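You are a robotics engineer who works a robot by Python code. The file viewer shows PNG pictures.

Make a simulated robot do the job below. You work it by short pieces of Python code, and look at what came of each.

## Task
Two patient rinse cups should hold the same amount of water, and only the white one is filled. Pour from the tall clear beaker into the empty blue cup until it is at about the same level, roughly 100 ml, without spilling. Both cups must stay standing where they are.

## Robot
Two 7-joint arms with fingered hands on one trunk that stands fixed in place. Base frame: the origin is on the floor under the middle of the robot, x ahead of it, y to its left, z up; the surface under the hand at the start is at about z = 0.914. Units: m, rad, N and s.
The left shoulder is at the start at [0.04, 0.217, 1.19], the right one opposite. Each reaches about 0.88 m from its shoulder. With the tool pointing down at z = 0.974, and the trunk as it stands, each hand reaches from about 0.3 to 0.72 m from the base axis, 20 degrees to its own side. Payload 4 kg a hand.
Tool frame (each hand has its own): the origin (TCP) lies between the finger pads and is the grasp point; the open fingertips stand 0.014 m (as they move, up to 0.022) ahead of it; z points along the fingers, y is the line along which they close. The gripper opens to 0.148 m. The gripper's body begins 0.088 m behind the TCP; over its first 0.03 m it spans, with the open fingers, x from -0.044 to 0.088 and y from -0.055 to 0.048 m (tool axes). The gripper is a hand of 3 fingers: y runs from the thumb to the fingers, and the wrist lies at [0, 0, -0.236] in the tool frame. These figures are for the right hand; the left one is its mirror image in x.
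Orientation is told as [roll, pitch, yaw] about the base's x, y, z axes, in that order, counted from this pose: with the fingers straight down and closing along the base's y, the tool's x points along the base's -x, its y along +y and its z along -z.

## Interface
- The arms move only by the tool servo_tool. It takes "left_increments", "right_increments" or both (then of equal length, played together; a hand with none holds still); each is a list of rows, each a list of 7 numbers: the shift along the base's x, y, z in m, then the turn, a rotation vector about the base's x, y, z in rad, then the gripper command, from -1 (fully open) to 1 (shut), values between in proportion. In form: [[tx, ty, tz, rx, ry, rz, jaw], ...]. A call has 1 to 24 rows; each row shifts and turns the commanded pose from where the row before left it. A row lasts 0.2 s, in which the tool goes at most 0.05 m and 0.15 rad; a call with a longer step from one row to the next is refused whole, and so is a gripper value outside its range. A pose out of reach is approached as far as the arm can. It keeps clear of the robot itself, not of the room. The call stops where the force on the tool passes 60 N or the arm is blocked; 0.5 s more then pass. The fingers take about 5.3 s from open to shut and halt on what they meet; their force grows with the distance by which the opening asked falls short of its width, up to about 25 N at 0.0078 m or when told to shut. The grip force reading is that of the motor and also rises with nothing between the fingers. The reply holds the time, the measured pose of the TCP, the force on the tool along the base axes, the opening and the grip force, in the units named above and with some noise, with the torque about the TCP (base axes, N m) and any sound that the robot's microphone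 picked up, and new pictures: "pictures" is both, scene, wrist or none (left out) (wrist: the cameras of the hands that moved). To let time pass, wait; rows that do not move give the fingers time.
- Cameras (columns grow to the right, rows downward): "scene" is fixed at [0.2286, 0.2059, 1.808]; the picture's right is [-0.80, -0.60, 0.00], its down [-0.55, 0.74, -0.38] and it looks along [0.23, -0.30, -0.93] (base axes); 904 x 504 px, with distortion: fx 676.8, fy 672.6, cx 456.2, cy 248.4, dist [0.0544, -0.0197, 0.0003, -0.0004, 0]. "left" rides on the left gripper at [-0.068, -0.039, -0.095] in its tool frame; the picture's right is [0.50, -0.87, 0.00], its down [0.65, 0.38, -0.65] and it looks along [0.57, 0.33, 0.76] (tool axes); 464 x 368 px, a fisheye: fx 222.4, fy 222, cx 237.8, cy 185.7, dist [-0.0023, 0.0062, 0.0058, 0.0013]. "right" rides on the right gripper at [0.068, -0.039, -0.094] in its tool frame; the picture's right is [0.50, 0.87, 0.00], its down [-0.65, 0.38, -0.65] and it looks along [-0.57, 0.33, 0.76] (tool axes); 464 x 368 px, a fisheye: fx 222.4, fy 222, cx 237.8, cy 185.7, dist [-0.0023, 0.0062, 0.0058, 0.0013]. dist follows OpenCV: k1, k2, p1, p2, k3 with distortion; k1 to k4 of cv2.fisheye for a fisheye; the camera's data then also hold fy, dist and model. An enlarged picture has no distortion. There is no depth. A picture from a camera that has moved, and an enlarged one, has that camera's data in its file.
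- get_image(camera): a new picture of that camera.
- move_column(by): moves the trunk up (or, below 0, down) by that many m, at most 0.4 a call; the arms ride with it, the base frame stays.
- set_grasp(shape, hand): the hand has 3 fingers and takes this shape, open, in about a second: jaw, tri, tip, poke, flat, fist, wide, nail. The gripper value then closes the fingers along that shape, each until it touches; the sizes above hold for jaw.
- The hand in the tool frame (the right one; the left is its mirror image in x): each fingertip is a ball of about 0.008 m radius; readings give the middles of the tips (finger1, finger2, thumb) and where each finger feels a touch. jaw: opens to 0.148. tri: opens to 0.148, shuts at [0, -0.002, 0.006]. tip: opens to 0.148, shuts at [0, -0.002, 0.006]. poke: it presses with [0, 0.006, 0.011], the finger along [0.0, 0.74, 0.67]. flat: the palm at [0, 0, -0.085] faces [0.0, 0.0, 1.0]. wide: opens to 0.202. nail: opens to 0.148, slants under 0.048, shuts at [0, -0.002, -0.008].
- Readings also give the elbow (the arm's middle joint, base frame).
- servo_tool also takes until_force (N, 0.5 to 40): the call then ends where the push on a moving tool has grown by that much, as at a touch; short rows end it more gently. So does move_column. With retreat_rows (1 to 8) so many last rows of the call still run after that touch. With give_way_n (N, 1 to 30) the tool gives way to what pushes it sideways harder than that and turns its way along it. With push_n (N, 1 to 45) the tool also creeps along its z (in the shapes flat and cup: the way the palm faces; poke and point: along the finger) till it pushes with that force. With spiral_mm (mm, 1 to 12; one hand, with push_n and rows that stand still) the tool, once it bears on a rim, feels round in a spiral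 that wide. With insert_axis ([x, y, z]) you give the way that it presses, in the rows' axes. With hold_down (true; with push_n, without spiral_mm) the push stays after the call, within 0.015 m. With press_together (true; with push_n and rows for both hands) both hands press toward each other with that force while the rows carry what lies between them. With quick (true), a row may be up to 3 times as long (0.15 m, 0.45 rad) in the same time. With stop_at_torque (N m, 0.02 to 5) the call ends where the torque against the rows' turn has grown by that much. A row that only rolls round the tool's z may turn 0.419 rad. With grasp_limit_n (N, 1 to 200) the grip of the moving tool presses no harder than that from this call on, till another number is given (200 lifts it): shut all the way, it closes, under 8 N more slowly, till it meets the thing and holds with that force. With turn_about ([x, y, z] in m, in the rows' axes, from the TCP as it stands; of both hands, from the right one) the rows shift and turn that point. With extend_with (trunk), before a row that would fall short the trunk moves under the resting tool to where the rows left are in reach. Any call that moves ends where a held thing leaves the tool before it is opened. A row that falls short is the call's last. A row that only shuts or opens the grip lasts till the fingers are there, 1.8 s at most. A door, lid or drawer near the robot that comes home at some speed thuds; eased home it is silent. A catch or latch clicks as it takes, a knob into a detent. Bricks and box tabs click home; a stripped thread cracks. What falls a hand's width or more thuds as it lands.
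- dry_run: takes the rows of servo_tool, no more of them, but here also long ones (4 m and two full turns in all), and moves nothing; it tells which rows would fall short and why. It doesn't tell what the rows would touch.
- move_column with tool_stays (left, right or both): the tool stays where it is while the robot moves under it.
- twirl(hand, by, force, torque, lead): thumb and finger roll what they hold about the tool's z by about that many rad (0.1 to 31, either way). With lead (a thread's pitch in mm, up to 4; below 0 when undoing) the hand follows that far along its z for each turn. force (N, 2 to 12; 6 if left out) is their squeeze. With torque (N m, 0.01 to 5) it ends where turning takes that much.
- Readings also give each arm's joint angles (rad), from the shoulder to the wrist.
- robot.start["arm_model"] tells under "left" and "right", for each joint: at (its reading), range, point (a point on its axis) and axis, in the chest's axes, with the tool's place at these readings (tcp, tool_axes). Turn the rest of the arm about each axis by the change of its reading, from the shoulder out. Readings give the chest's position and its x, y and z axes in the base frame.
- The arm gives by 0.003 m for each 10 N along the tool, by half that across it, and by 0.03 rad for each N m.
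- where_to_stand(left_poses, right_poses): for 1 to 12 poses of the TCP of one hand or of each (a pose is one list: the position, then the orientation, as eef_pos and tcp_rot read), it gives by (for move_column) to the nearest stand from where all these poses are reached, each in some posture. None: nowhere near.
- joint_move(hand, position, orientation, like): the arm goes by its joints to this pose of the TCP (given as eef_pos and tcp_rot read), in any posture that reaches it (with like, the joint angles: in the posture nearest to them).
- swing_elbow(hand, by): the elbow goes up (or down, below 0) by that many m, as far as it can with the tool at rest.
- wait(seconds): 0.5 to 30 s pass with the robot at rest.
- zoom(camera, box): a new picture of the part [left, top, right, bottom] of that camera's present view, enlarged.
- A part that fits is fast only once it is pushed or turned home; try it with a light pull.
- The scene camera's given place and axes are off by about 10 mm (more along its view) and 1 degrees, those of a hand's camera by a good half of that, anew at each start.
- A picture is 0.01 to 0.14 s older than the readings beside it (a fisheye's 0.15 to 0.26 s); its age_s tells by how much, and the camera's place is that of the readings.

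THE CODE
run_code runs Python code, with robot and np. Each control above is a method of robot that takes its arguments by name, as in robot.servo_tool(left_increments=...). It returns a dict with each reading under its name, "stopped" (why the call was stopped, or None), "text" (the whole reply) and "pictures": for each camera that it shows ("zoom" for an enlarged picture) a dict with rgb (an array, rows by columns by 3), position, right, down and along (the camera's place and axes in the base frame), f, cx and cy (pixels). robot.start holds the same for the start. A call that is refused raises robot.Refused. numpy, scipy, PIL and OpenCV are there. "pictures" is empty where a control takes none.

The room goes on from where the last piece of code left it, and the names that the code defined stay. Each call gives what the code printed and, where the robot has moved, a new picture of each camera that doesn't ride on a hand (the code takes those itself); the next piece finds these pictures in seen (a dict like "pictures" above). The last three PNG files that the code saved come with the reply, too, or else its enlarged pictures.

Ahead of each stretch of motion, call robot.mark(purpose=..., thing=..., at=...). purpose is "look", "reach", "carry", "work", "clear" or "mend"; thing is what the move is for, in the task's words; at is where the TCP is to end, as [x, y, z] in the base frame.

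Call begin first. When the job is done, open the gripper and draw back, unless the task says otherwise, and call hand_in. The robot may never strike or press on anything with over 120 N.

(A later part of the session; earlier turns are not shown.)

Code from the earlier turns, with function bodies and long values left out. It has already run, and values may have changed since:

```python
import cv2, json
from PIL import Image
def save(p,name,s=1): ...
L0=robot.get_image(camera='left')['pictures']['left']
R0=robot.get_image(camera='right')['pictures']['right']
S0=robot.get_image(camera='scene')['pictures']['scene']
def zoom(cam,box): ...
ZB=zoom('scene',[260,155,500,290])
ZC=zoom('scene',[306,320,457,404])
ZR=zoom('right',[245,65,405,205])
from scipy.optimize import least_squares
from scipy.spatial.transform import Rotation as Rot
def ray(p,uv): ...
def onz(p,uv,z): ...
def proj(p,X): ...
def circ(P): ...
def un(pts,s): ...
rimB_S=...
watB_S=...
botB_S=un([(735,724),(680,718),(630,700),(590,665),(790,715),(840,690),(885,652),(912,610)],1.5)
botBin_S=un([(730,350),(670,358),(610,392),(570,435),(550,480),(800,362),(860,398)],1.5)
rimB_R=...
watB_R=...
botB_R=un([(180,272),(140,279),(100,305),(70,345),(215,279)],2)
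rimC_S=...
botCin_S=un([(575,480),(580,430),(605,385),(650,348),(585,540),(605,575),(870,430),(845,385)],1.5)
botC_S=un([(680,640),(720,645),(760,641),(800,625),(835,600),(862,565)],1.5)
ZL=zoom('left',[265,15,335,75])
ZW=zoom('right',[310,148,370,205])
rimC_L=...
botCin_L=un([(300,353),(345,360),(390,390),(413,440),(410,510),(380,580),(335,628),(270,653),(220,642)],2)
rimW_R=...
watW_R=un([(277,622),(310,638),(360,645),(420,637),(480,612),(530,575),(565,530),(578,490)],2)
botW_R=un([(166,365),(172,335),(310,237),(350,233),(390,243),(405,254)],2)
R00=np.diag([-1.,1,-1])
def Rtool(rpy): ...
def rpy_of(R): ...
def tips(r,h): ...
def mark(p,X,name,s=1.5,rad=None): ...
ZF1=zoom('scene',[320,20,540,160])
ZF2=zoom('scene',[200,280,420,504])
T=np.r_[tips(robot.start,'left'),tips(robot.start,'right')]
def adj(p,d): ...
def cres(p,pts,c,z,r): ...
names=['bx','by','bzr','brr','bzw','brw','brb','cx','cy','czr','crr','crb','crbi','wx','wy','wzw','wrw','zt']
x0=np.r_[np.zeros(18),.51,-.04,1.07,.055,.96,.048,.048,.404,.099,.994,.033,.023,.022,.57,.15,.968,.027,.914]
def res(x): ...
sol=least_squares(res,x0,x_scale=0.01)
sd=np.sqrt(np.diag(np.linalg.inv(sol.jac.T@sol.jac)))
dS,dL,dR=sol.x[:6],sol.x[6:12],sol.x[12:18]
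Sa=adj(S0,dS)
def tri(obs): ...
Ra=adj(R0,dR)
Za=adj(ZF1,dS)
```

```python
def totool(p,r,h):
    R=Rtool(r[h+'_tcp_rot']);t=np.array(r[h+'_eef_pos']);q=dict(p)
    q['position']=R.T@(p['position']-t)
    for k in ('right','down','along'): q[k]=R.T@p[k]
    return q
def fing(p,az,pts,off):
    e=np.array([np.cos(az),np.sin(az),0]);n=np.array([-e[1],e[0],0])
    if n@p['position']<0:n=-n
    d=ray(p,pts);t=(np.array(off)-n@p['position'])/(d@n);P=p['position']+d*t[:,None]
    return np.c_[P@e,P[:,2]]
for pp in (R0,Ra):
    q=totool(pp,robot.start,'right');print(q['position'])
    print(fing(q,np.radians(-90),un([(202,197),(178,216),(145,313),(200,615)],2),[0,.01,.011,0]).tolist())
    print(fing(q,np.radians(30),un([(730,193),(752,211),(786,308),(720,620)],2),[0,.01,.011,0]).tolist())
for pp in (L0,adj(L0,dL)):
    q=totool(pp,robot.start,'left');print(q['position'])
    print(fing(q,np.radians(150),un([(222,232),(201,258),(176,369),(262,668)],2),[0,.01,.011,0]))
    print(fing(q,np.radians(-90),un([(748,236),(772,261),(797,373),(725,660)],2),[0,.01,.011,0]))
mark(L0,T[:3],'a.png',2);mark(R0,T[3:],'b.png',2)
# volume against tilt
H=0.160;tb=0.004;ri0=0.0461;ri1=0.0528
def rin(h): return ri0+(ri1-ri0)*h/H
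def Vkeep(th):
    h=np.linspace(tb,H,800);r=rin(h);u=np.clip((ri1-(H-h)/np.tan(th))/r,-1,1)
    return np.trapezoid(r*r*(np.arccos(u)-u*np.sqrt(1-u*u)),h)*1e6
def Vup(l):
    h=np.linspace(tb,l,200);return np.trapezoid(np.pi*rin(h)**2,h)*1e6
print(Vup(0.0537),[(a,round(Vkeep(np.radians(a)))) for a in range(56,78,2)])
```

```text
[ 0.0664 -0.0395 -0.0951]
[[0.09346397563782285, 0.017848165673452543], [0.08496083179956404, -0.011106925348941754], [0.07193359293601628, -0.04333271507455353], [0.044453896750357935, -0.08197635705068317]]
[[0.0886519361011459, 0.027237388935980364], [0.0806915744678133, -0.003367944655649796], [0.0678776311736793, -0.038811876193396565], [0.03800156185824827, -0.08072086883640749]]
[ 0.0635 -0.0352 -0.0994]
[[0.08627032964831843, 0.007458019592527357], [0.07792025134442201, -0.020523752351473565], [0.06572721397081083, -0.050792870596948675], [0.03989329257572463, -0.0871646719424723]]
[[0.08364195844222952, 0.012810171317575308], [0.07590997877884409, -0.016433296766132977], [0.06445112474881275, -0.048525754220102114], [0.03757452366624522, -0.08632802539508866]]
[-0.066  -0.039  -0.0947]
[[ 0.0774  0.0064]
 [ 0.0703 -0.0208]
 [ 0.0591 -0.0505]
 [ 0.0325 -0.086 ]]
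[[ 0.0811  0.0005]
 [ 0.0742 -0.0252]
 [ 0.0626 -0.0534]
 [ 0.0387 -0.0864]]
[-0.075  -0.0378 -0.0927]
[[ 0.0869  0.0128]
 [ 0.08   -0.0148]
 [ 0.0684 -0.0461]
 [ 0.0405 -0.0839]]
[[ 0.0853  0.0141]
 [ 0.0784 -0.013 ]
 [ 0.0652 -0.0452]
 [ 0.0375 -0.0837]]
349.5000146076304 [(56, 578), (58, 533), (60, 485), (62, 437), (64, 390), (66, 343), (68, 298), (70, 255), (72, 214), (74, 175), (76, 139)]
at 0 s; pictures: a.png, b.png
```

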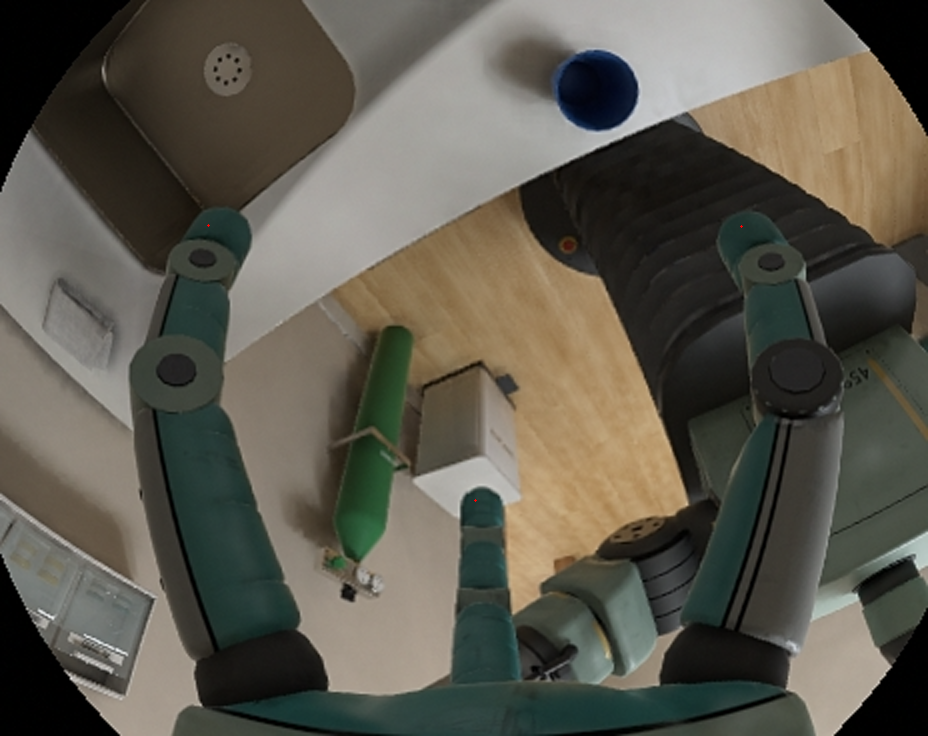

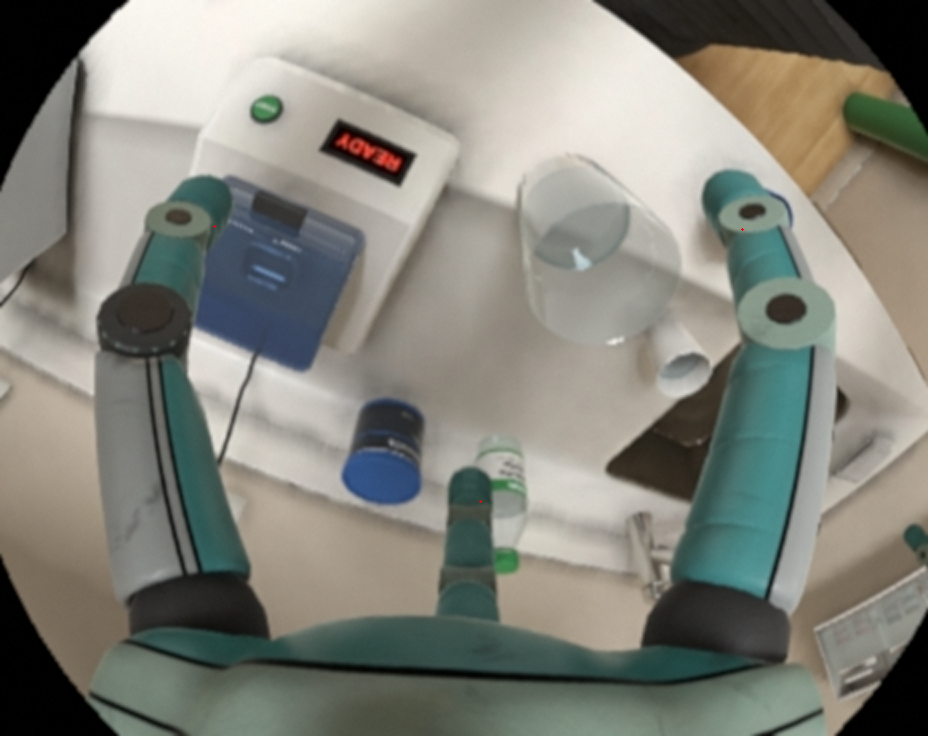

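```python
BK=np.array([0.5146,-0.0381]);CUP=np.array([0.4102,0.1003]);ZRIM=0.9934;ZT=0.914
def Rpour(yaw,psi,th):
    ax=np.array([-np.sin(psi),np.cos(psi),0])
    return Rot.from_rotvec(ax*th).as_matrix()@Rtool([0,0,yaw])
def liptool(yaw,psi,zr=-0.014,c=np.zeros(2)):
    e=Rtool([0,0,yaw]).T@np.array([np.cos(psi),np.sin(psi),0]);return e*0.0546+np.r_[c,zr]
Lt=totool(adj(L0,dL*0.5),robot.start,'left')
def fromtool(q,t,R):
    p=dict(q);p['position']=t+R@q['position']
    for k in ('right','down','along'): p[k]=R@q[k]
    return p
def ring(c,z,r,n=60):
    a=np.linspace(0,2*np.pi,n);return np.c_[c[0]+r*np.cos(a),c[1]+r*np.sin(a),np.full(n,z)]
def simview(yaw,psi,th):
    yaw,psi,th=np.radians([yaw,psi,th]);R=Rpour(yaw,psi,th);h=np.array([np.cos(psi),np.sin(psi)])
    t=np.r_[CUP-0.01*h,ZRIM+0.022]-R@liptool(yaw,psi)
    out=[]
    sc=adj(ZC,dS);sc['f']=1600;sc['cx']=0;sc['cy']=0;u=proj(sc,np.r_[CUP,1.0])[0];sc['cx']=232-u[0];sc['cy']=184-u[1]
    for i,p in enumerate((fromtool(Lt,t,R),sc)):
        im=np.full((368,464,3),220,np.uint8)
        pl=lambda X,c,w=1:cv2.polylines(im,[proj(p,X).astype(np.int32)],False,c,w)
        pl(ring(CUP,ZRIM,.033),(0,0,255),2);pl(ring(CUP,.969,.028),(255,0,0),2)
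        pl(t+ring([0,0],-.014,.0546)@R.T,(90,90,90));pl(t+ring([0,0],.146,.048)@R.T,(90,90,90))
        S=[]
        J=np.array([(.035,-.09),(.058,-.046),(.062,-.013),(.061,.012)])
        for az in np.radians([30,150,270]):
            for k in range(3):
                for s in np.linspace(0,1,12):
                    r,z=J[k]*(1-s)+J[k+1]*s;S.append((r*np.cos(az),r*np.sin(az),z,.0105))
        if i==1:
            S.append((-.07,-.04,-.105,.018))
            cv2.fillConvexPoly(im,cv2.convexHull(proj(p,t+np.r_[ring([0,0],-.085,.046),ring([0,0],-.24,.05)]@R.T).astype(np.int32)),(100,160,130))
        for s in S:
            X=t+R@np.array(s[:3]);u=proj(p,X)[0];cv2.circle(im,(int(u[0]),int(u[1])),int(s[3]*p['f']/np.linalg.norm(X-p['position'])),(60,140,130),-1)
        cv2.putText(im,'%d %d'%(round(np.degrees(yaw)),round(np.degrees(psi))),(5,20),0,.6,(0,0,0))
        out.append(im)
    return np.vstack(out)
Image.fromarray(np.hstack([simview(0,90,68),simview(-25,90,68),simview(-45,80,68),simview(-10,110,68)])).save('a.png')
def row(p0,R0_,p1,R1,g): return [*map(float,p1-p0),*map(float,Rot.from_matrix(R1@R0_.T).as_rotvec()),float(g)]
pL=np.array(robot.start['left_eef_pos']);RL=Rtool(robot.start['left_tcp_rot'])
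yaw,psi=np.radians([-30,90])
Rg=Rtool([0,0,yaw]);Rp=Rpour(yaw,psi,np.radians(78));pp=np.r_[CUP-[0,.01],ZRIM+.022]-Rp@liptool(yaw,psi)
P=[(pL,RL),(np.r_[BK,1.13],Rg),(np.r_[BK,1.06],Rg),(np.r_[BK,1.09],Rg),(pp,Rp)]
rows=[row(*P[i],*P[i+1],-1) for i in range(4)]
print(robot.dry_run(left_increments=rows,right_increments=[[-.02,-.14,0,0,0,0,-1]]+[[0,0,0,0,0,0,-1]]*3)['text'])
```

```text
every row is in reach
left fingertips at the last pose, as now bent (base frame): [[0.491, 0.06, 1.065], [0.368, 0.074, 0.996], [0.368, 0.045, 1.135]]
right fingertips at the last pose, as now bent (base frame): [[0.408, -0.246, 1.221], [0.55, -0.246, 1.221], [0.479, -0.369, 1.221]]
at 0 s; pictures: scene, a.png
```

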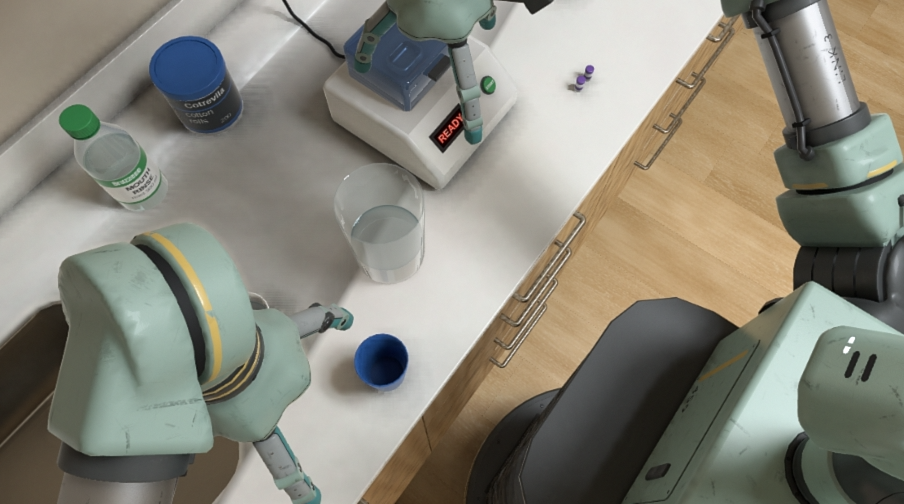

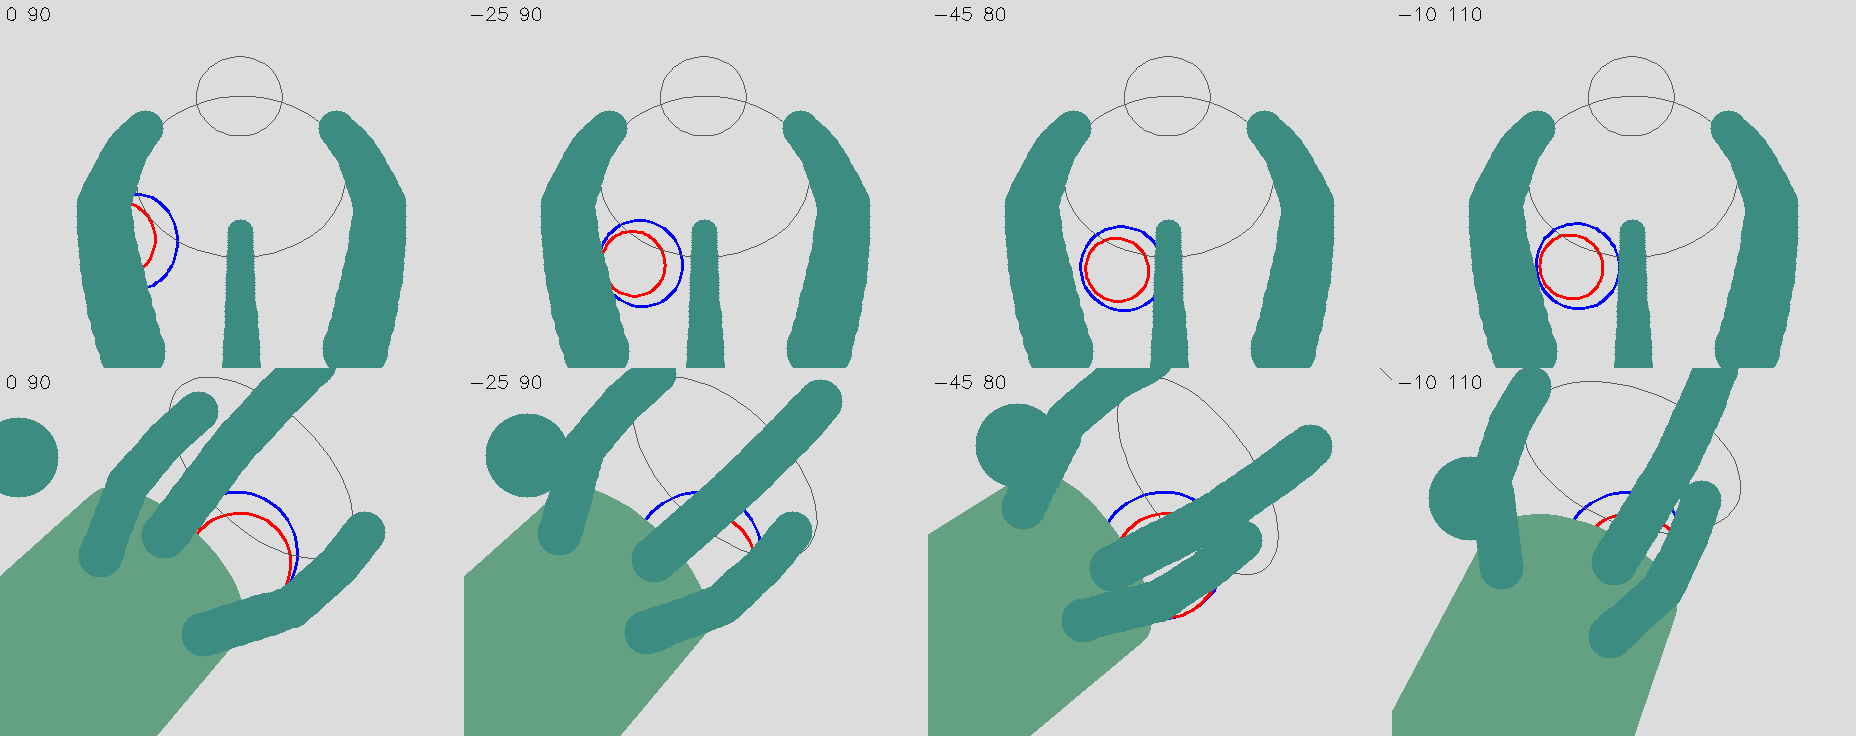

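```python
def ease(n):
    s=np.linspace(0,1,n+1);return s*s*(3-2*s)
def bez(P,s):
    P=[np.array(p,float) for p in P]
    while len(P)>1:P=[a*(1-s)+b*s for a,b in zip(P[:-1],P[1:])]
    return P[0]
def slerp(A,B,s): return Rot.from_rotvec(s*Rot.from_matrix(B@A.T).as_rotvec()).as_matrix()@A
def gval(w): return 1-2*w/0.148
def rows_of(poses,gs): return [row(*poses[i],*poses[i+1],gs[i]) for i in range(len(poses)-1)]
yaw,psi=np.radians([-8,90]);Rg=Rtool([0,0,yaw])
n=14;S=ease(n)
poses=[(bez([pL,[0.47,0.06,1.24],np.r_[BK,1.19],np.r_[BK,1.105]],s),slerp(RL,Rg,s)) for s in S]
rl=rows_of(poses,[-1]*n)
Sr=np.r_[ease(8),np.ones(n-8)]
rr=[[*(np.array([-.02,-.13,0])*d),0,0,0,-1] for d in np.diff(Sr)]
robot.mark(purpose='reach',thing='tall clear beaker',at=[*map(float,BK),1.06])
r1=robot.servo_tool(left_increments=rl,right_increments=rr)
cmd=poses[-1]
print(r1['text'])
L1=robot.get_image(camera='left')['pictures']['left'];
def overlay(p,curves,name,s=2):
    im=cv2.resize(p['rgb'],None,fx=s,fy=s,interpolation=cv2.INTER_CUBIC)
    for X in curves:
        for u in (proj(p,X)+.5)*s-.5:
            if np.all(np.abs(u)<5000): cv2.circle(im,(int(round(u[0])),int(round(u[1]))),1,(255,0,0),-1)
    Image.fromarray(im).save(name)
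overlay(adj(L1,dL),[ring(BK,1.0739,.0546),ring(BK,.9678,.0483),ring(CUP,ZRIM,.0331,24)],'a.png')
ZW2=zoom('scene',[170,275,321,359]);save(ZW2,'b.png',1.5)
```

```text
t: 4.2
left_eef_pos: [0.5115, -0.0372, 1.1058]
left_tcp_rot: [0.0, 0.003, -0.142]
left_contact_force: [-0.1, -0.2, 0.1]
left_torque: [-0.04, -0.02, -0.01]
left_grip_width: 0.1478
left_grip_force: 0.1
left_shape: jaw
left_fingertips: [[-0.0712, 0.0409, 0.0064], [0.0706, 0.0407, 0.0065], [-0.0004, -0.0819, 0.0053]]
left_joint angles: [1.948, 0.073, -1.665, 1.295, -1.836, 1.969, -1.147]
left_elbow: [0.3809, 0.2129, 1.3211]
right_eef_pos: [0.4788, -0.2748, 1.2281]
right_tcp_rot: [0.003, 0.003, 0.001]
right_contact_force: [-0.3, 0.1, 0.9]
right_torque: [-0.02, 0.02, 0.0]
right_grip_width: 0.1481
right_grip_force: 0.0
right_shape: jaw
right_fingertips: [[0.07, 0.0404, 0.0062], [-0.0711, 0.0413, 0.0065], [0.0001, -0.0823, 0.0062]]
right_joint angles: [2.299, 0.726, -1.84, 1.494, -1.911, 2.327, 1.477]
right_elbow: [0.2653, -0.4402, 1.3782]
left joints allow a turn about the tool's z of: [1.745, -4.538]
right joints allow a turn about the tool's z of: [1.745, -4.363]
trunk travel left (down, up): [-0.361, 0.145]
chest position: [0.0059, -0.0016, 1.1895]
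chest axes: [[1.0, 0.0, -0.0046], [0.0, 1.0, 0.0013], [0.0046, -0.0013, 1.0]]
at 4 s; pictures: scene, a.png, b.png
```

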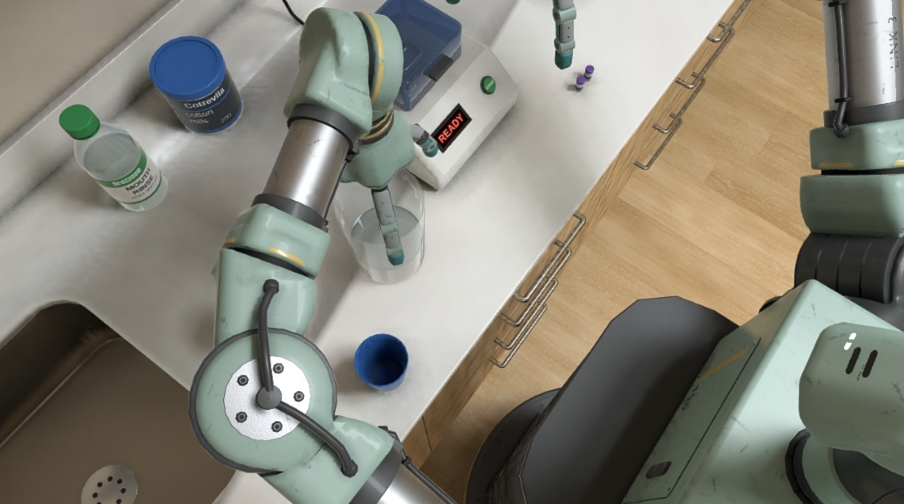

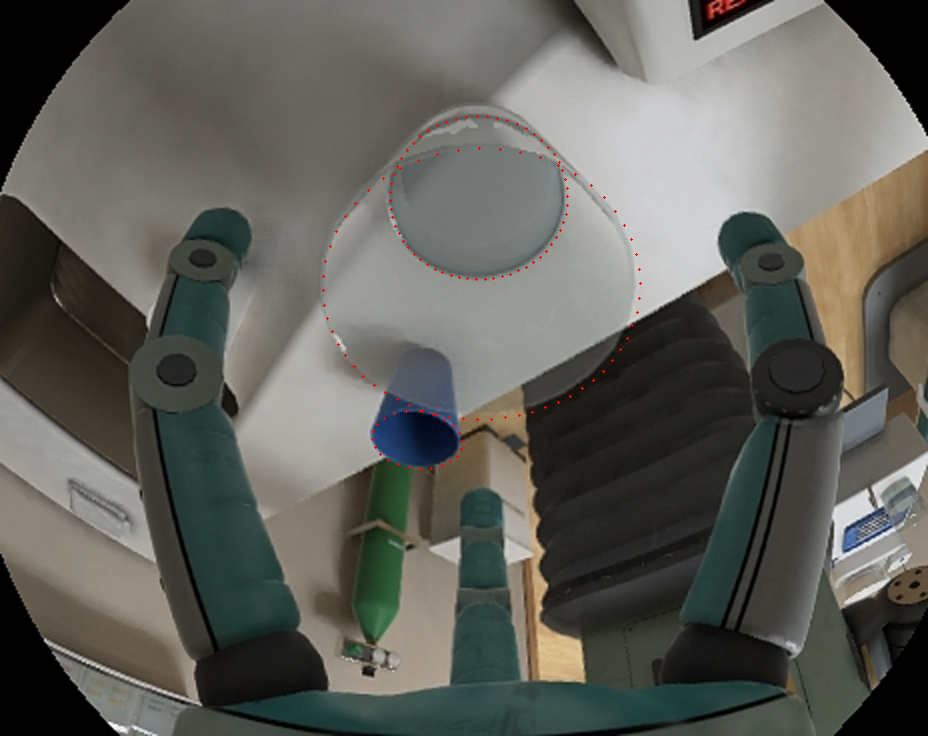

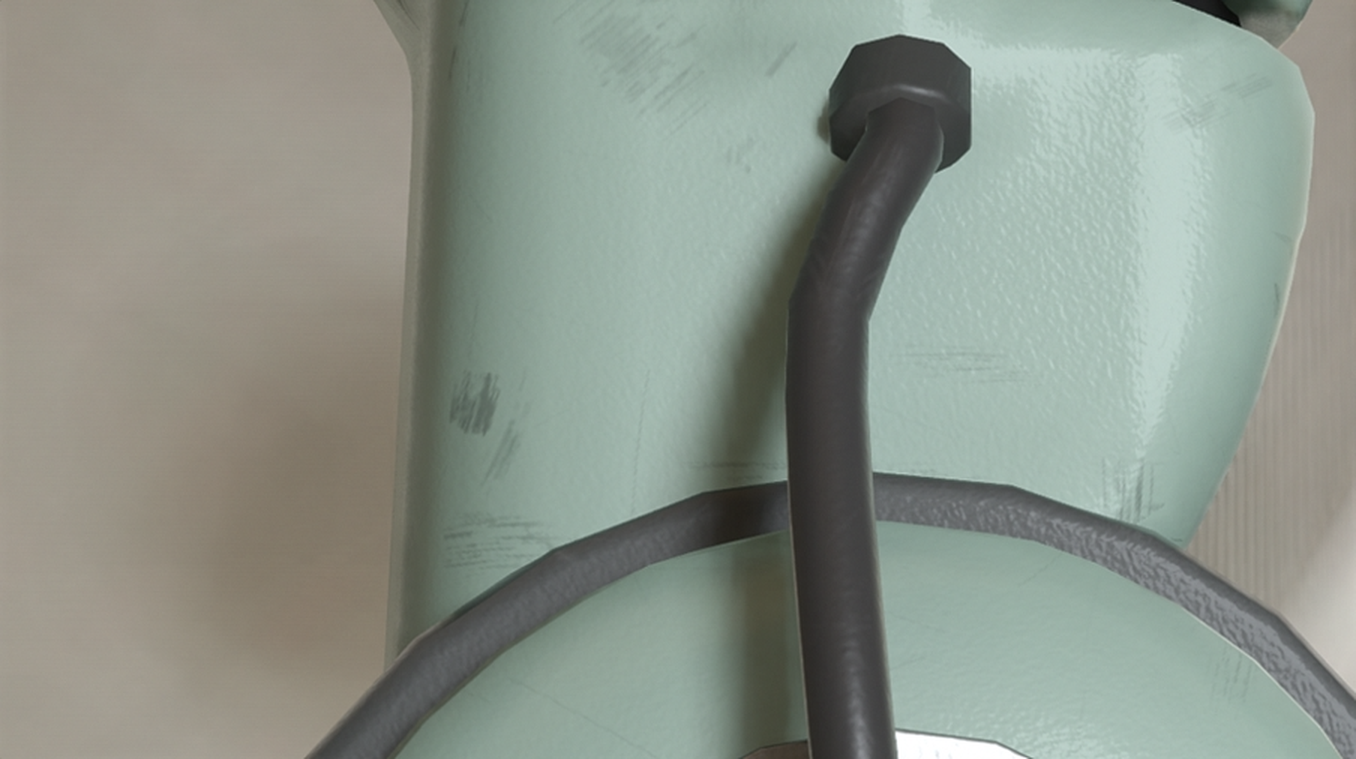

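```python
ZL1=zoom('left',[150,45,330,240]);R1=robot.get_image(camera='right')['pictures']['right']
overlay(adj(ZL1,dL),[ring(BK,1.0739,.0546,24),ring(BK,.9678,.0483,24),ring(CUP,ZRIM,.0331,12)],'a.png',2.5)
WC=np.array([.5798,.1601])
u=proj(adj(R1,dR),np.array([[*BK,.92],[*BK,1.07],[*WC,1.0],[*CUP,1.0]]));print(u)
ZR1=zoom('right',[285,90,405,215])
overlay(adj(ZR1,dR),[ring(BK,1.0739,.0546,24),ring(BK,.9678,.0483,24),ring(CUP,ZRIM,.0331,12),ring(WC,ZRIM,.0331,12)],'b.png',2.5)
```

```text
[[322.5959 140.2501]
 [348.4804 185.4063]
 [365.969  213.7588]
 [405.2563 156.3799]]
at 4 s; pictures: a.png, b.png
```

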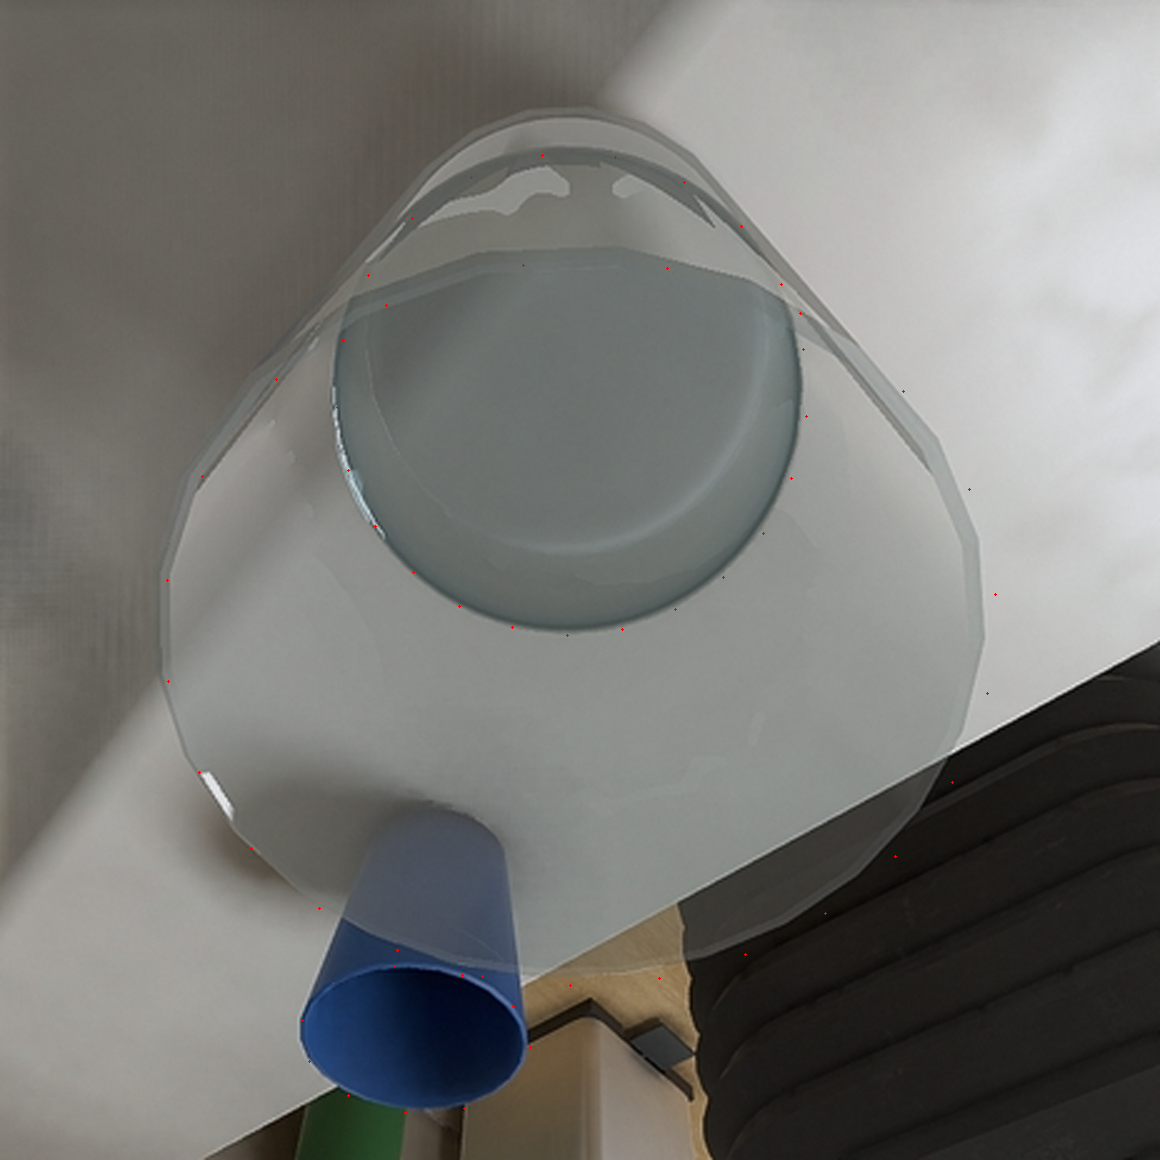

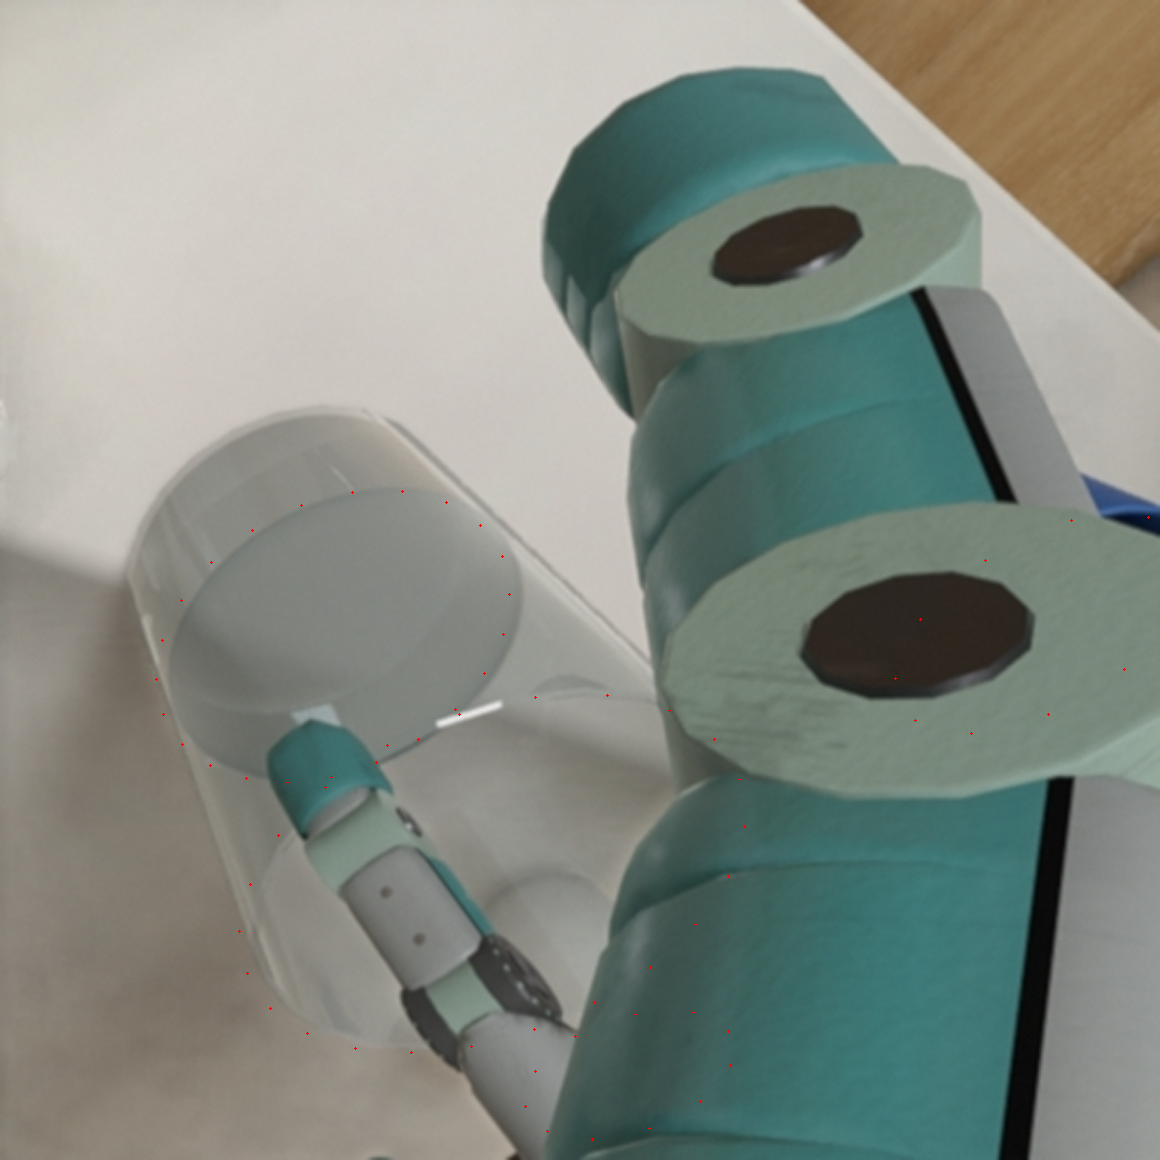

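```python
rimB_L1=un([(490,252),(627,248),(755,281),(862,349),(938,440),(978,540),(986,640),(966,733),(922,813),(860,877),(785,926),(700,960),(610,975),(515,974),(425,957),(340,919),(265,862),(203,783),(163,682),(160,575),(185,470),(253,372),(360,294)],2.5)
watB_L1=un([(570,146),(480,166),(400,224),(350,298),(331,400),(350,490),(400,565),(480,617),(570,632),(660,612),(740,555),(790,470),(803,380),(785,295),(730,212),(660,165)],2.5)
botB_L1=un([(575,106),(500,117),(445,150),(640,120),(695,158)],2.5)
rimC_L1=un([(299,1030),(315,995),(355,972),(410,965),(470,979),(512,1008),(528,1045),(510,1083),(470,1104),(415,1109),(355,1096),(313,1065)],2.5)
botC_L1=un([(395,825),(420,811),(450,811),(480,824),(502,848)],2.5)
watB_R1=un([(168,670),(185,600),(240,540),(320,499),(400,487),(470,505),(512,550),(522,600),(500,665),(420,743),(240,772),(190,735)],2.5)
botB_R1=un([(127,565),(150,500),(210,445),(280,412),(340,405),(385,417)],2.5)
names2=names+['r1','z1','r2','z2','o1','o2']
def fpt(az,r,z,off,cam):
    az=np.radians(az);e=np.array([np.cos(az),np.sin(az),0]);n=np.array([-e[1],e[0],0])
    if n@cam<0:n=-n
    return e*r+n*off+[0,0,z]
def nomcam(h):
    m=-1 if h=='left' else 1;a=np.radians(40.8);e=np.array([m*np.cos(np.pi/6),-.5,0])
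    q=dict(L0 if h=='left' else R0);q['position']=np.array([m*.068,-.0392,-.0945]);q['along']=-e*np.sin(a)+[0,0,np.cos(a)];q['down']=-e*np.cos(a)-[0,0,np.sin(a)];q['right']=np.cross(q['down'],q['along']);return q
NL,NR=nomcam('left'),nomcam('right')
def res2(x):
    s,l,r=x[:6],x[6:12],x[12:18];nz=x[18:42].reshape(4,6);v=dict(zip(names2,x[42:]));zt=v['zt']
    l0,l1,r0,r1_=l+nz[0],l+nz[1],r+nz[2],r+nz[3]
    b=[v['bx'],v['by']];c=[v['cx'],v['cy']];w=[v['wx'],v['wy']]
    o=[s[:3]/[.007,.007,.012],s[3:]/.012,l[:3]/.004,l[3:]/.007,r[:3]/.004,r[3:]/.007,[(zt-.914)/.001],(nz[:,:3]/.0008).ravel(),(nz[:,3:]/.003).ravel()]
    e=.0005
    for p,d,pts,cc,z,rr in [(ZB,s,rimB_S,b,'bzr','brr'),(ZR,r0,rimB_R,b,'bzr','brr'),(ZL1,l1,rimB_L1,b,'bzr','brr'),(ZB,s,watB_S,b,'bzw','brw'),(ZR,r0,watB_R,b,'bzw','brw'),(ZL1,l1,watB_L1,b,'bzw','brw'),(ZR1,r1_,watB_R1,b,'bzw','brw'),
        (ZB,s,botB_S,b,'zt','brb'),(ZR,r0,botB_R,b,'zt','brb'),(ZL1,l1,botB_L1,b,'zt','brb'),(ZR1,r1_,botB_R1,b,'zt','brb'),(ZC,s,rimC_S,c,'czr','crr'),(ZL,l0,rimC_L,c,'czr','crr'),(ZL1,l1,rimC_L1,c,'czr','crr'),(ZC,s,botC_S,c,'zt','crb'),(ZL1,l1,botC_L1,c,'zt','crb'),
        (ZW,r0,rimW_R,w,'czr','crr'),(ZW,r0,watW_R,w,'wzw','wrw'),(ZW,r0,botW_R,w,'zt','crb')]:
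        o.append(cres(adj(p,d),pts,cc,v[z],v[rr])/e)
    o+=[((proj(adj(ZF1,s),T[3:6])-un([(912,628),(314,246),(988,12)],1.5))/6).ravel(),((proj(adj(ZF2,s),T[[2,1]])-un([(792,140),(686,738)],1.5))/5).ravel()]
    for N,d,obs,far in ((NL,l,[(150,(222,234),(201,258),(176,369)),(-90,(748,238),(772,261),(797,373))],(30,(482,508))),(NR,r,[(-90,(202,202),(178,216),(145,313)),(30,(731,198),(752,211),(786,308))],(150,(470,487)))):
        q=adj(N,d)
        for az,t,j1,j2 in obs:
            o+=[(proj(q,fpt(az,.082,.006,0,N['position']))-un([t],2))[0]/2,(proj(q,fpt(az,v['r1'],v['z1'],v['o1'],N['position']))-un([j1],2))[0]/1,(proj(q,fpt(az,v['r2'],v['z2'],v['o2'],N['position']))-un([j2],2))[0]/1]
        o+=[(proj(q,fpt(far[0],.082,.006,0,N['position']))-un([far[1]],2))[0]/[1,2]]
    o+=[[(v['o1']-.01)/.002,(v['o2']-.011)/.002]]
    return np.concatenate(o)
sol2=least_squares(res2,np.r_[sol.x[:18],np.zeros(24),sol.x[18:],.076,-.019,.064,-.05,.01,.011],x_scale=0.01)
sd=np.sqrt(np.diag(np.linalg.inv(sol2.jac.T@sol2.jac)))
print(sol2.cost,len(sol2.fun),sol2.x[:42].reshape(-1,6))
for n_,a,b in zip(names2,sol2.x[42:],sd[42:]): print(n_,round(a,4),round(b,4))
V=dict(zip(names2,sol2.x[42:]));dS,dL,dR=sol2.x[:6],sol2.x[6:12],sol2.x[12:18]
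q=adj(ZL1,dL+sol2.x[24:30])
print('inner rim',np.linalg.norm(onz(q,un([(490,268),(627,265),(963,545),(969,640),(926,450),(172,575),(197,475)],2.5),V['bzr'])[:,:2]-[V['bx'],V['by']],axis=1))
for z in (.914,.917,.92,.923):print(z,circ(onz(q,un([(368,360),(380,425),(420,490),(480,535),(560,555),(640,540),(710,495),(755,425),(772,350)],2.5),z)),circ(onz(adj(ZB,dS),botBin_S,z)))
```

```text
Traceback (most recent call last):
  File "code10", line 36, in <module>
    sd=np.sqrt(np.diag(np.linalg.inv(sol2.jac.T@sol2.jac)))
                       ~~~~~~~~~~~~~^^^^^^^^^^^^^^^^^^^^^
numpy.linalg.LinAlgError: Singular matrix
at 4 s; pictures: none, as the robot has not moved
```

```python
sd=np.sqrt(np.diag(np.linalg.pinv(sol2.jac.T@sol2.jac)))
print(sol2.cost,len(sol2.fun),sol2.x[:42].reshape(-1,6))
for n_,a,b in zip(names2,sol2.x[42:],sd[42:]): print(n_,round(a,4),round(b,4))
V=dict(zip(names2,sol2.x[42:]));dS,dL,dR=sol2.x[:6],sol2.x[6:12],sol2.x[12:18]
q=adj(ZL1,dL+sol2.x[24:30])
print('inner rim',np.linalg.norm(onz(q,un([(490,268),(627,265),(963,545),(969,640),(926,450),(172,575),(197,475)],2.5),V['bzr'])[:,:2]-[V['bx'],V['by']],axis=1))
for z in (.914,.917,.92,.923):print(z,circ(onz(q,un([(368,360),(380,425),(420,490),(480,535),(560,555),(640,540),(710,495),(755,425),(772,350)],2.5),z)),circ(onz(adj(ZB,dS),botBin_S,z)))
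```

```text
93.91423441677794 327 [[ 0.0018 -0.0067  0.0062 -0.0007  0.009   0.0044]
 [-0.0025 -0.0021 -0.0022 -0.0014 -0.0018 -0.0035]
 [ 0.0031  0.0075  0.0006 -0.0042 -0.0036  0.0005]
 [-0.0002 -0.0008  0.0001  0.0031 -0.0012 -0.0018]
 [-0.0011 -0.0013 -0.0003 -0.0002 -0.0006  0.0021]
 [ 0.0006 -0.0007 -0.0006  0.0001  0.0016 -0.0016]
 [-0.0003  0.0003 -0.0005  0.0005 -0.0023 -0.0011]]
bx 0.514 0.0005
by -0.0373 0.0005
bzr 1.0747 0.0007
brr 0.0545 0.0001
bzw 0.969 0.0009
brw 0.0483 0.0001
brb 0.0482 0.0003
cx 0.4094 0.0007
cy 0.1007 0.0007
czr 0.9944 0.0008
crr 0.0329 0.0001
crb 0.0237 0.0003
crbi -16.6656 0.0
wx 0.579 0.0011
wy 0.16 0.0009
wzw 0.9708 0.0011
wrw 0.0274 0.0006
zt 0.9158 0.0008
r1 0.077 0.0013
z1 -0.0181 0.0025
r2 0.0655 0.0009
z2 -0.0482 0.0016
o1 0.0101 0.0017
o2 0.01 0.0017
inner rim [0.0531 0.053  0.0526 0.0524 0.0529 0.0525 0.0532]
0.914 [ 0.5098 -0.0343  0.05    0.0003] [ 0.5207 -0.043   0.0464  0.0002]
0.917 [ 0.5105 -0.0348  0.0495  0.0003] [ 0.5198 -0.0422  0.0462  0.0002]
0.92 [ 0.5112 -0.0353  0.049   0.0003] [ 0.5188 -0.0413  0.046   0.0002]
0.923 [ 0.5119 -0.0359  0.0485  0.0003] [ 0.5178 -0.0405  0.0459  0.0002]
at 4 s; pictures: none, as the robot has not moved
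```

```python
BK=np.array([0.5140,-0.0373]);CUP=np.array([0.4094,0.1007]);ZRIM=0.9944;ZBR=1.0747
def short(r,h='left'):
    print('stopped',r['stopped']);print('\n'.join(l for l in r['text'].split('\n') if not l.startswith(('right','chest','trunk'))))
n=5;d=np.array([.002,-.0002,-.0455])
robot.mark(purpose='reach',thing='tall clear beaker',at=[.514,-.037,1.060])
rows=[[*map(float,d*k),0,0,0,gval(w)] for k,w in zip(np.diff(ease(n)),np.linspace(.144,.128,n))]+[[0,0,0,0,0,0,1]]*2
r2=robot.servo_tool(left_increments=rows,grasp_limit_n=24)
short(r2)
L2=robot.get_image(camera='left')['pictures']['left']
overlay(adj(L2,dL),[ring(BK,ZBR,.0545,30),ring(BK,.969,.0483,30)],'a.png')
Z=zoom('scene',[290,130,500,290]);save(Z,'b.png',1.5)
Z=zoom('right',[285,110,405,235]);save(Z,'c.png',2)
```

```text
stopped None
t: 8.6
left_eef_pos: [0.5143, -0.0379, 1.0597]
left_tcp_rot: [0.001, 0.003, -0.142]
left_contact_force: [-0.1, 0.0, 0.2]
left_mean force: [0.19, 0.65, -0.15]
left_torque: [0.05, -0.02, -0.06]
left_grip_width: 0.0981
left_grip_force: 23.8
left_shape: jaw
left_fingertips: [[-0.05, 0.0287, 0.0066], [0.0501, 0.0286, 0.006], [0.0003, -0.0553, 0.0056]]
left_touch: [[-0.0465, 0.0284, 0.0055], [0.0456, 0.0265, 0.0064], [-0.0003, -0.0517, 0.0055]]
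left_joint angles: [1.854, 0.086, -1.662, 1.342, -1.901, 1.913, -1.086]
left_elbow: [0.3927, 0.2192, 1.2901]
left joints allow a turn about the tool's z of: [1.92, -4.538]
at 9 s; pictures: scene, a.png, b.png, c.png
```

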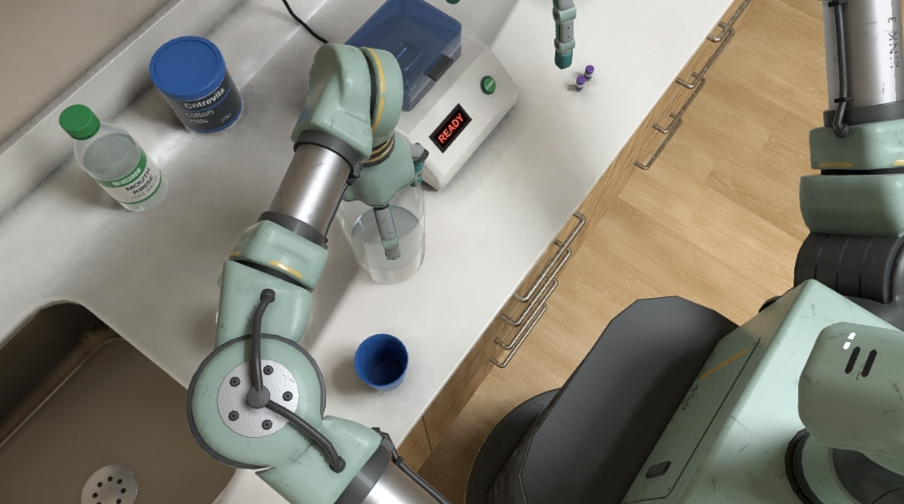

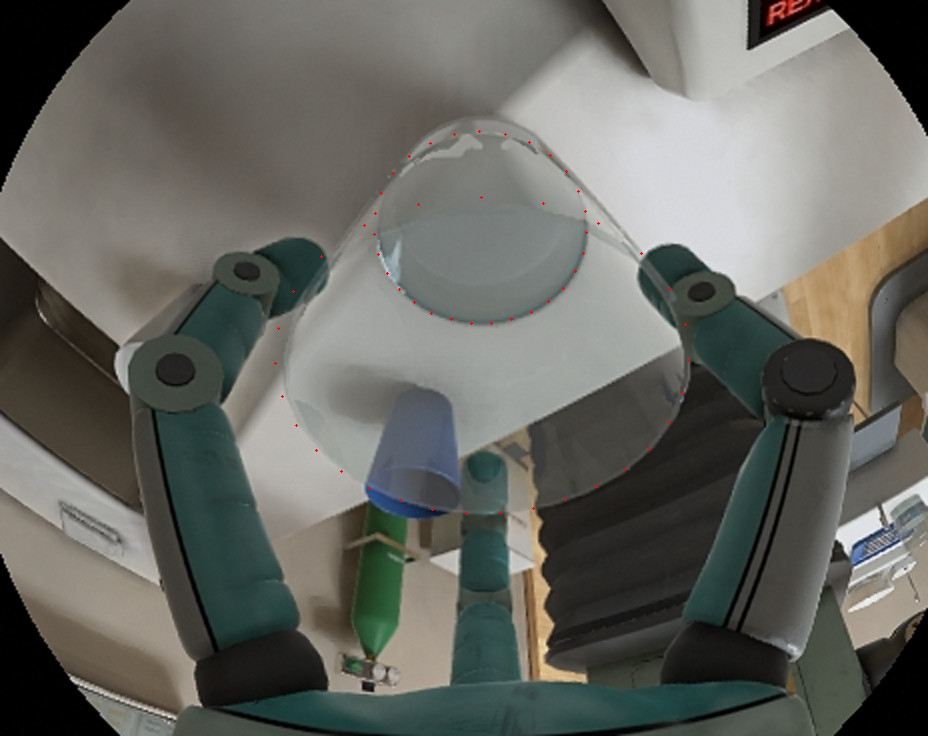

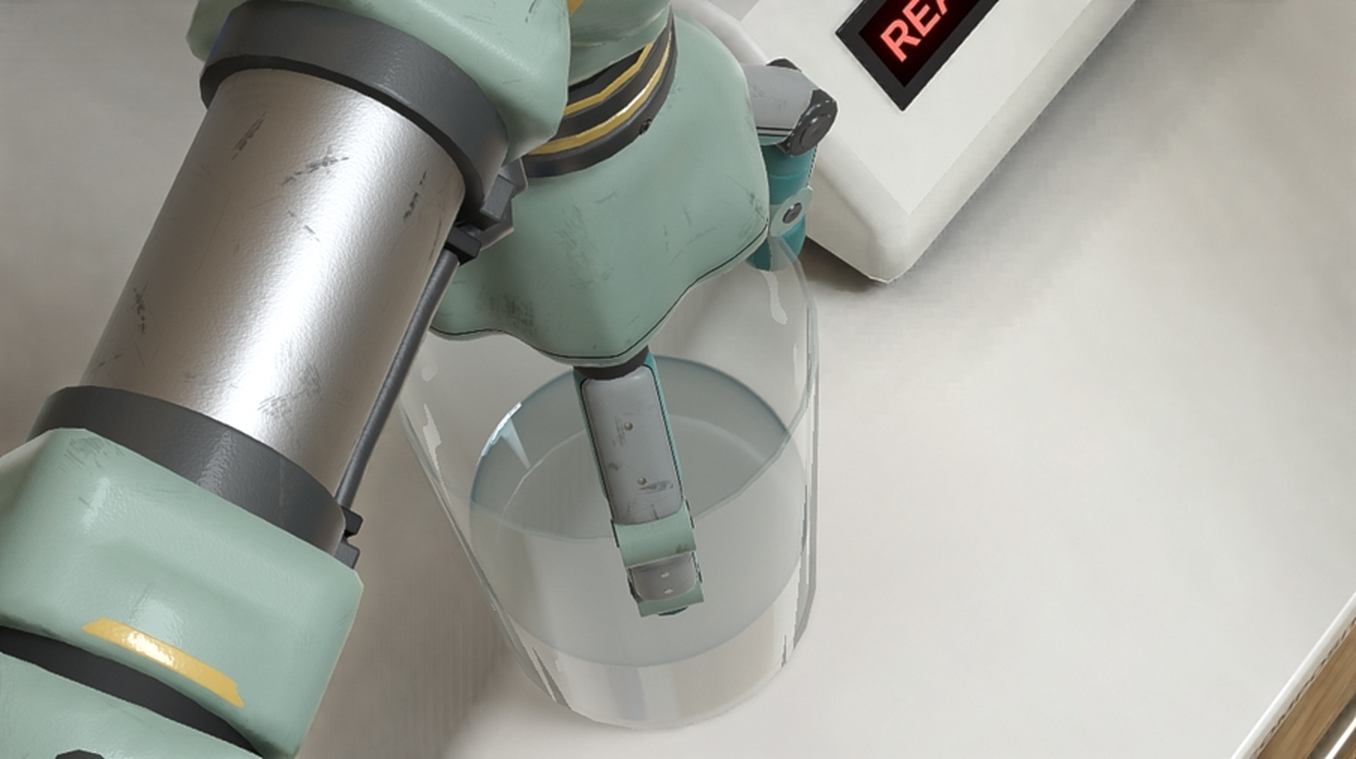

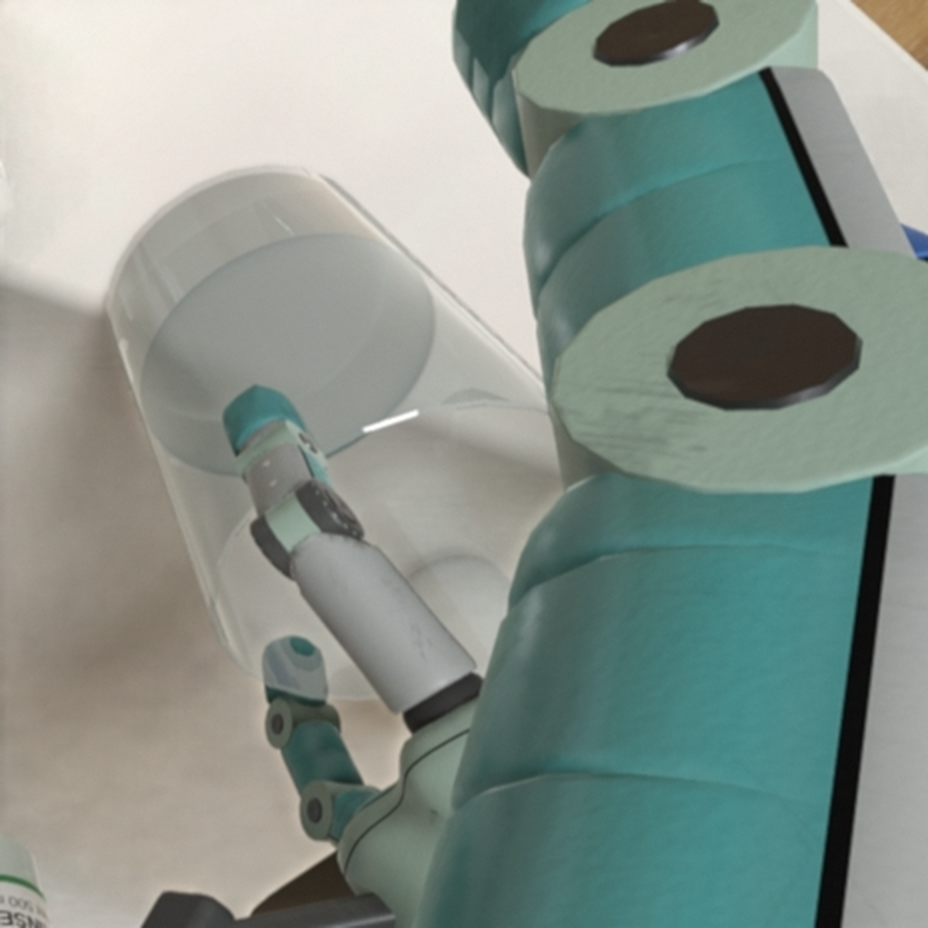

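```python
BOX=[130,45,360,275]
ZG0=zoom('left',BOX)
p2=np.array(r2['left_eef_pos']);R2=Rtool([0,0,-0.142]);yaw=-0.142
LIP=liptool(yaw,psi,zr=-0.0145,c=np.array([0,0.0013]))
lip0=p2+R2@LIP;print(lip0)
def pose_at(lip,thdeg):
    R=Rpour(yaw,psi,np.radians(thdeg));return (np.array(lip)-R@LIP,R)
n=16;S=ease(n);poses=[]
for s in S:
    q=bez([[lip0[0],lip0[1],0,0],[lip0[0],lip0[1],0.03,0],[0.485,0.035,0.022,20],[0.455,0.06,0.022,40]],s)
    z=lip0[2]+q[2]+0.16*(np.cos(np.radians(q[3]+2.3))-np.cos(np.radians(2.3)))
    poses.append(pose_at([q[0],q[1],z],q[3]))
rows=rows_of(poses,[1]*n)
robot.mark(purpose='carry',thing='tall clear beaker',at=[float(v) for v in pose_at([*(CUP-[0,.01]),1.02],60)[0]])
r3=robot.servo_tool(left_increments=rows+[[0,0,0,0,0,0,1]]*3)
cmd=poses[-1];print(cmd[0],rpy_of(cmd[1]))
short(r3)
ZG1=zoom('left',BOX)
Image.fromarray(np.hstack([ZG0['rgb'],ZG1['rgb']])).resize((1856,928),Image.LANCZOS).save('a.png')
save(robot.get_image(camera='right')['pictures']['right'],'b.png',2)
```

```text
[0.5145 0.018  1.0742]
[0.4548 0.0079 1.0795] [-0.6932 -0.0911 -0.1091]
stopped None
t: 13.0
left_eef_pos: [0.4565, 0.0085, 1.0819]
left_tcp_rot: [-0.691, -0.089, -0.106]
left_contact_force: [0.6, 0.3, -4.2]
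left_mean force: [-0.25, 0.06, -4.2]
left_torque: [0.26, 0.03, -0.03]
left_grip_width: 0.0981
left_grip_force: 23.9
left_shape: jaw
left_fingertips: [[-0.0497, 0.0304, 0.0057], [0.0503, 0.0289, 0.0067], [0.0002, -0.0546, 0.006]]
left_touch: [[-0.0458, 0.0285, 0.0054], [0.0454, 0.0274, 0.0059], [0.0001, -0.0514, 0.0065]]
left_joint angles: [1.485, 0.623, -1.199, 1.936, -1.761, 1.443, -0.822]
left_elbow: [0.3541, 0.407, 1.1751]
left joints allow a turn about the tool's z of: [2.094, -4.538]
at 13 s; pictures: scene, a.png, b.png
```

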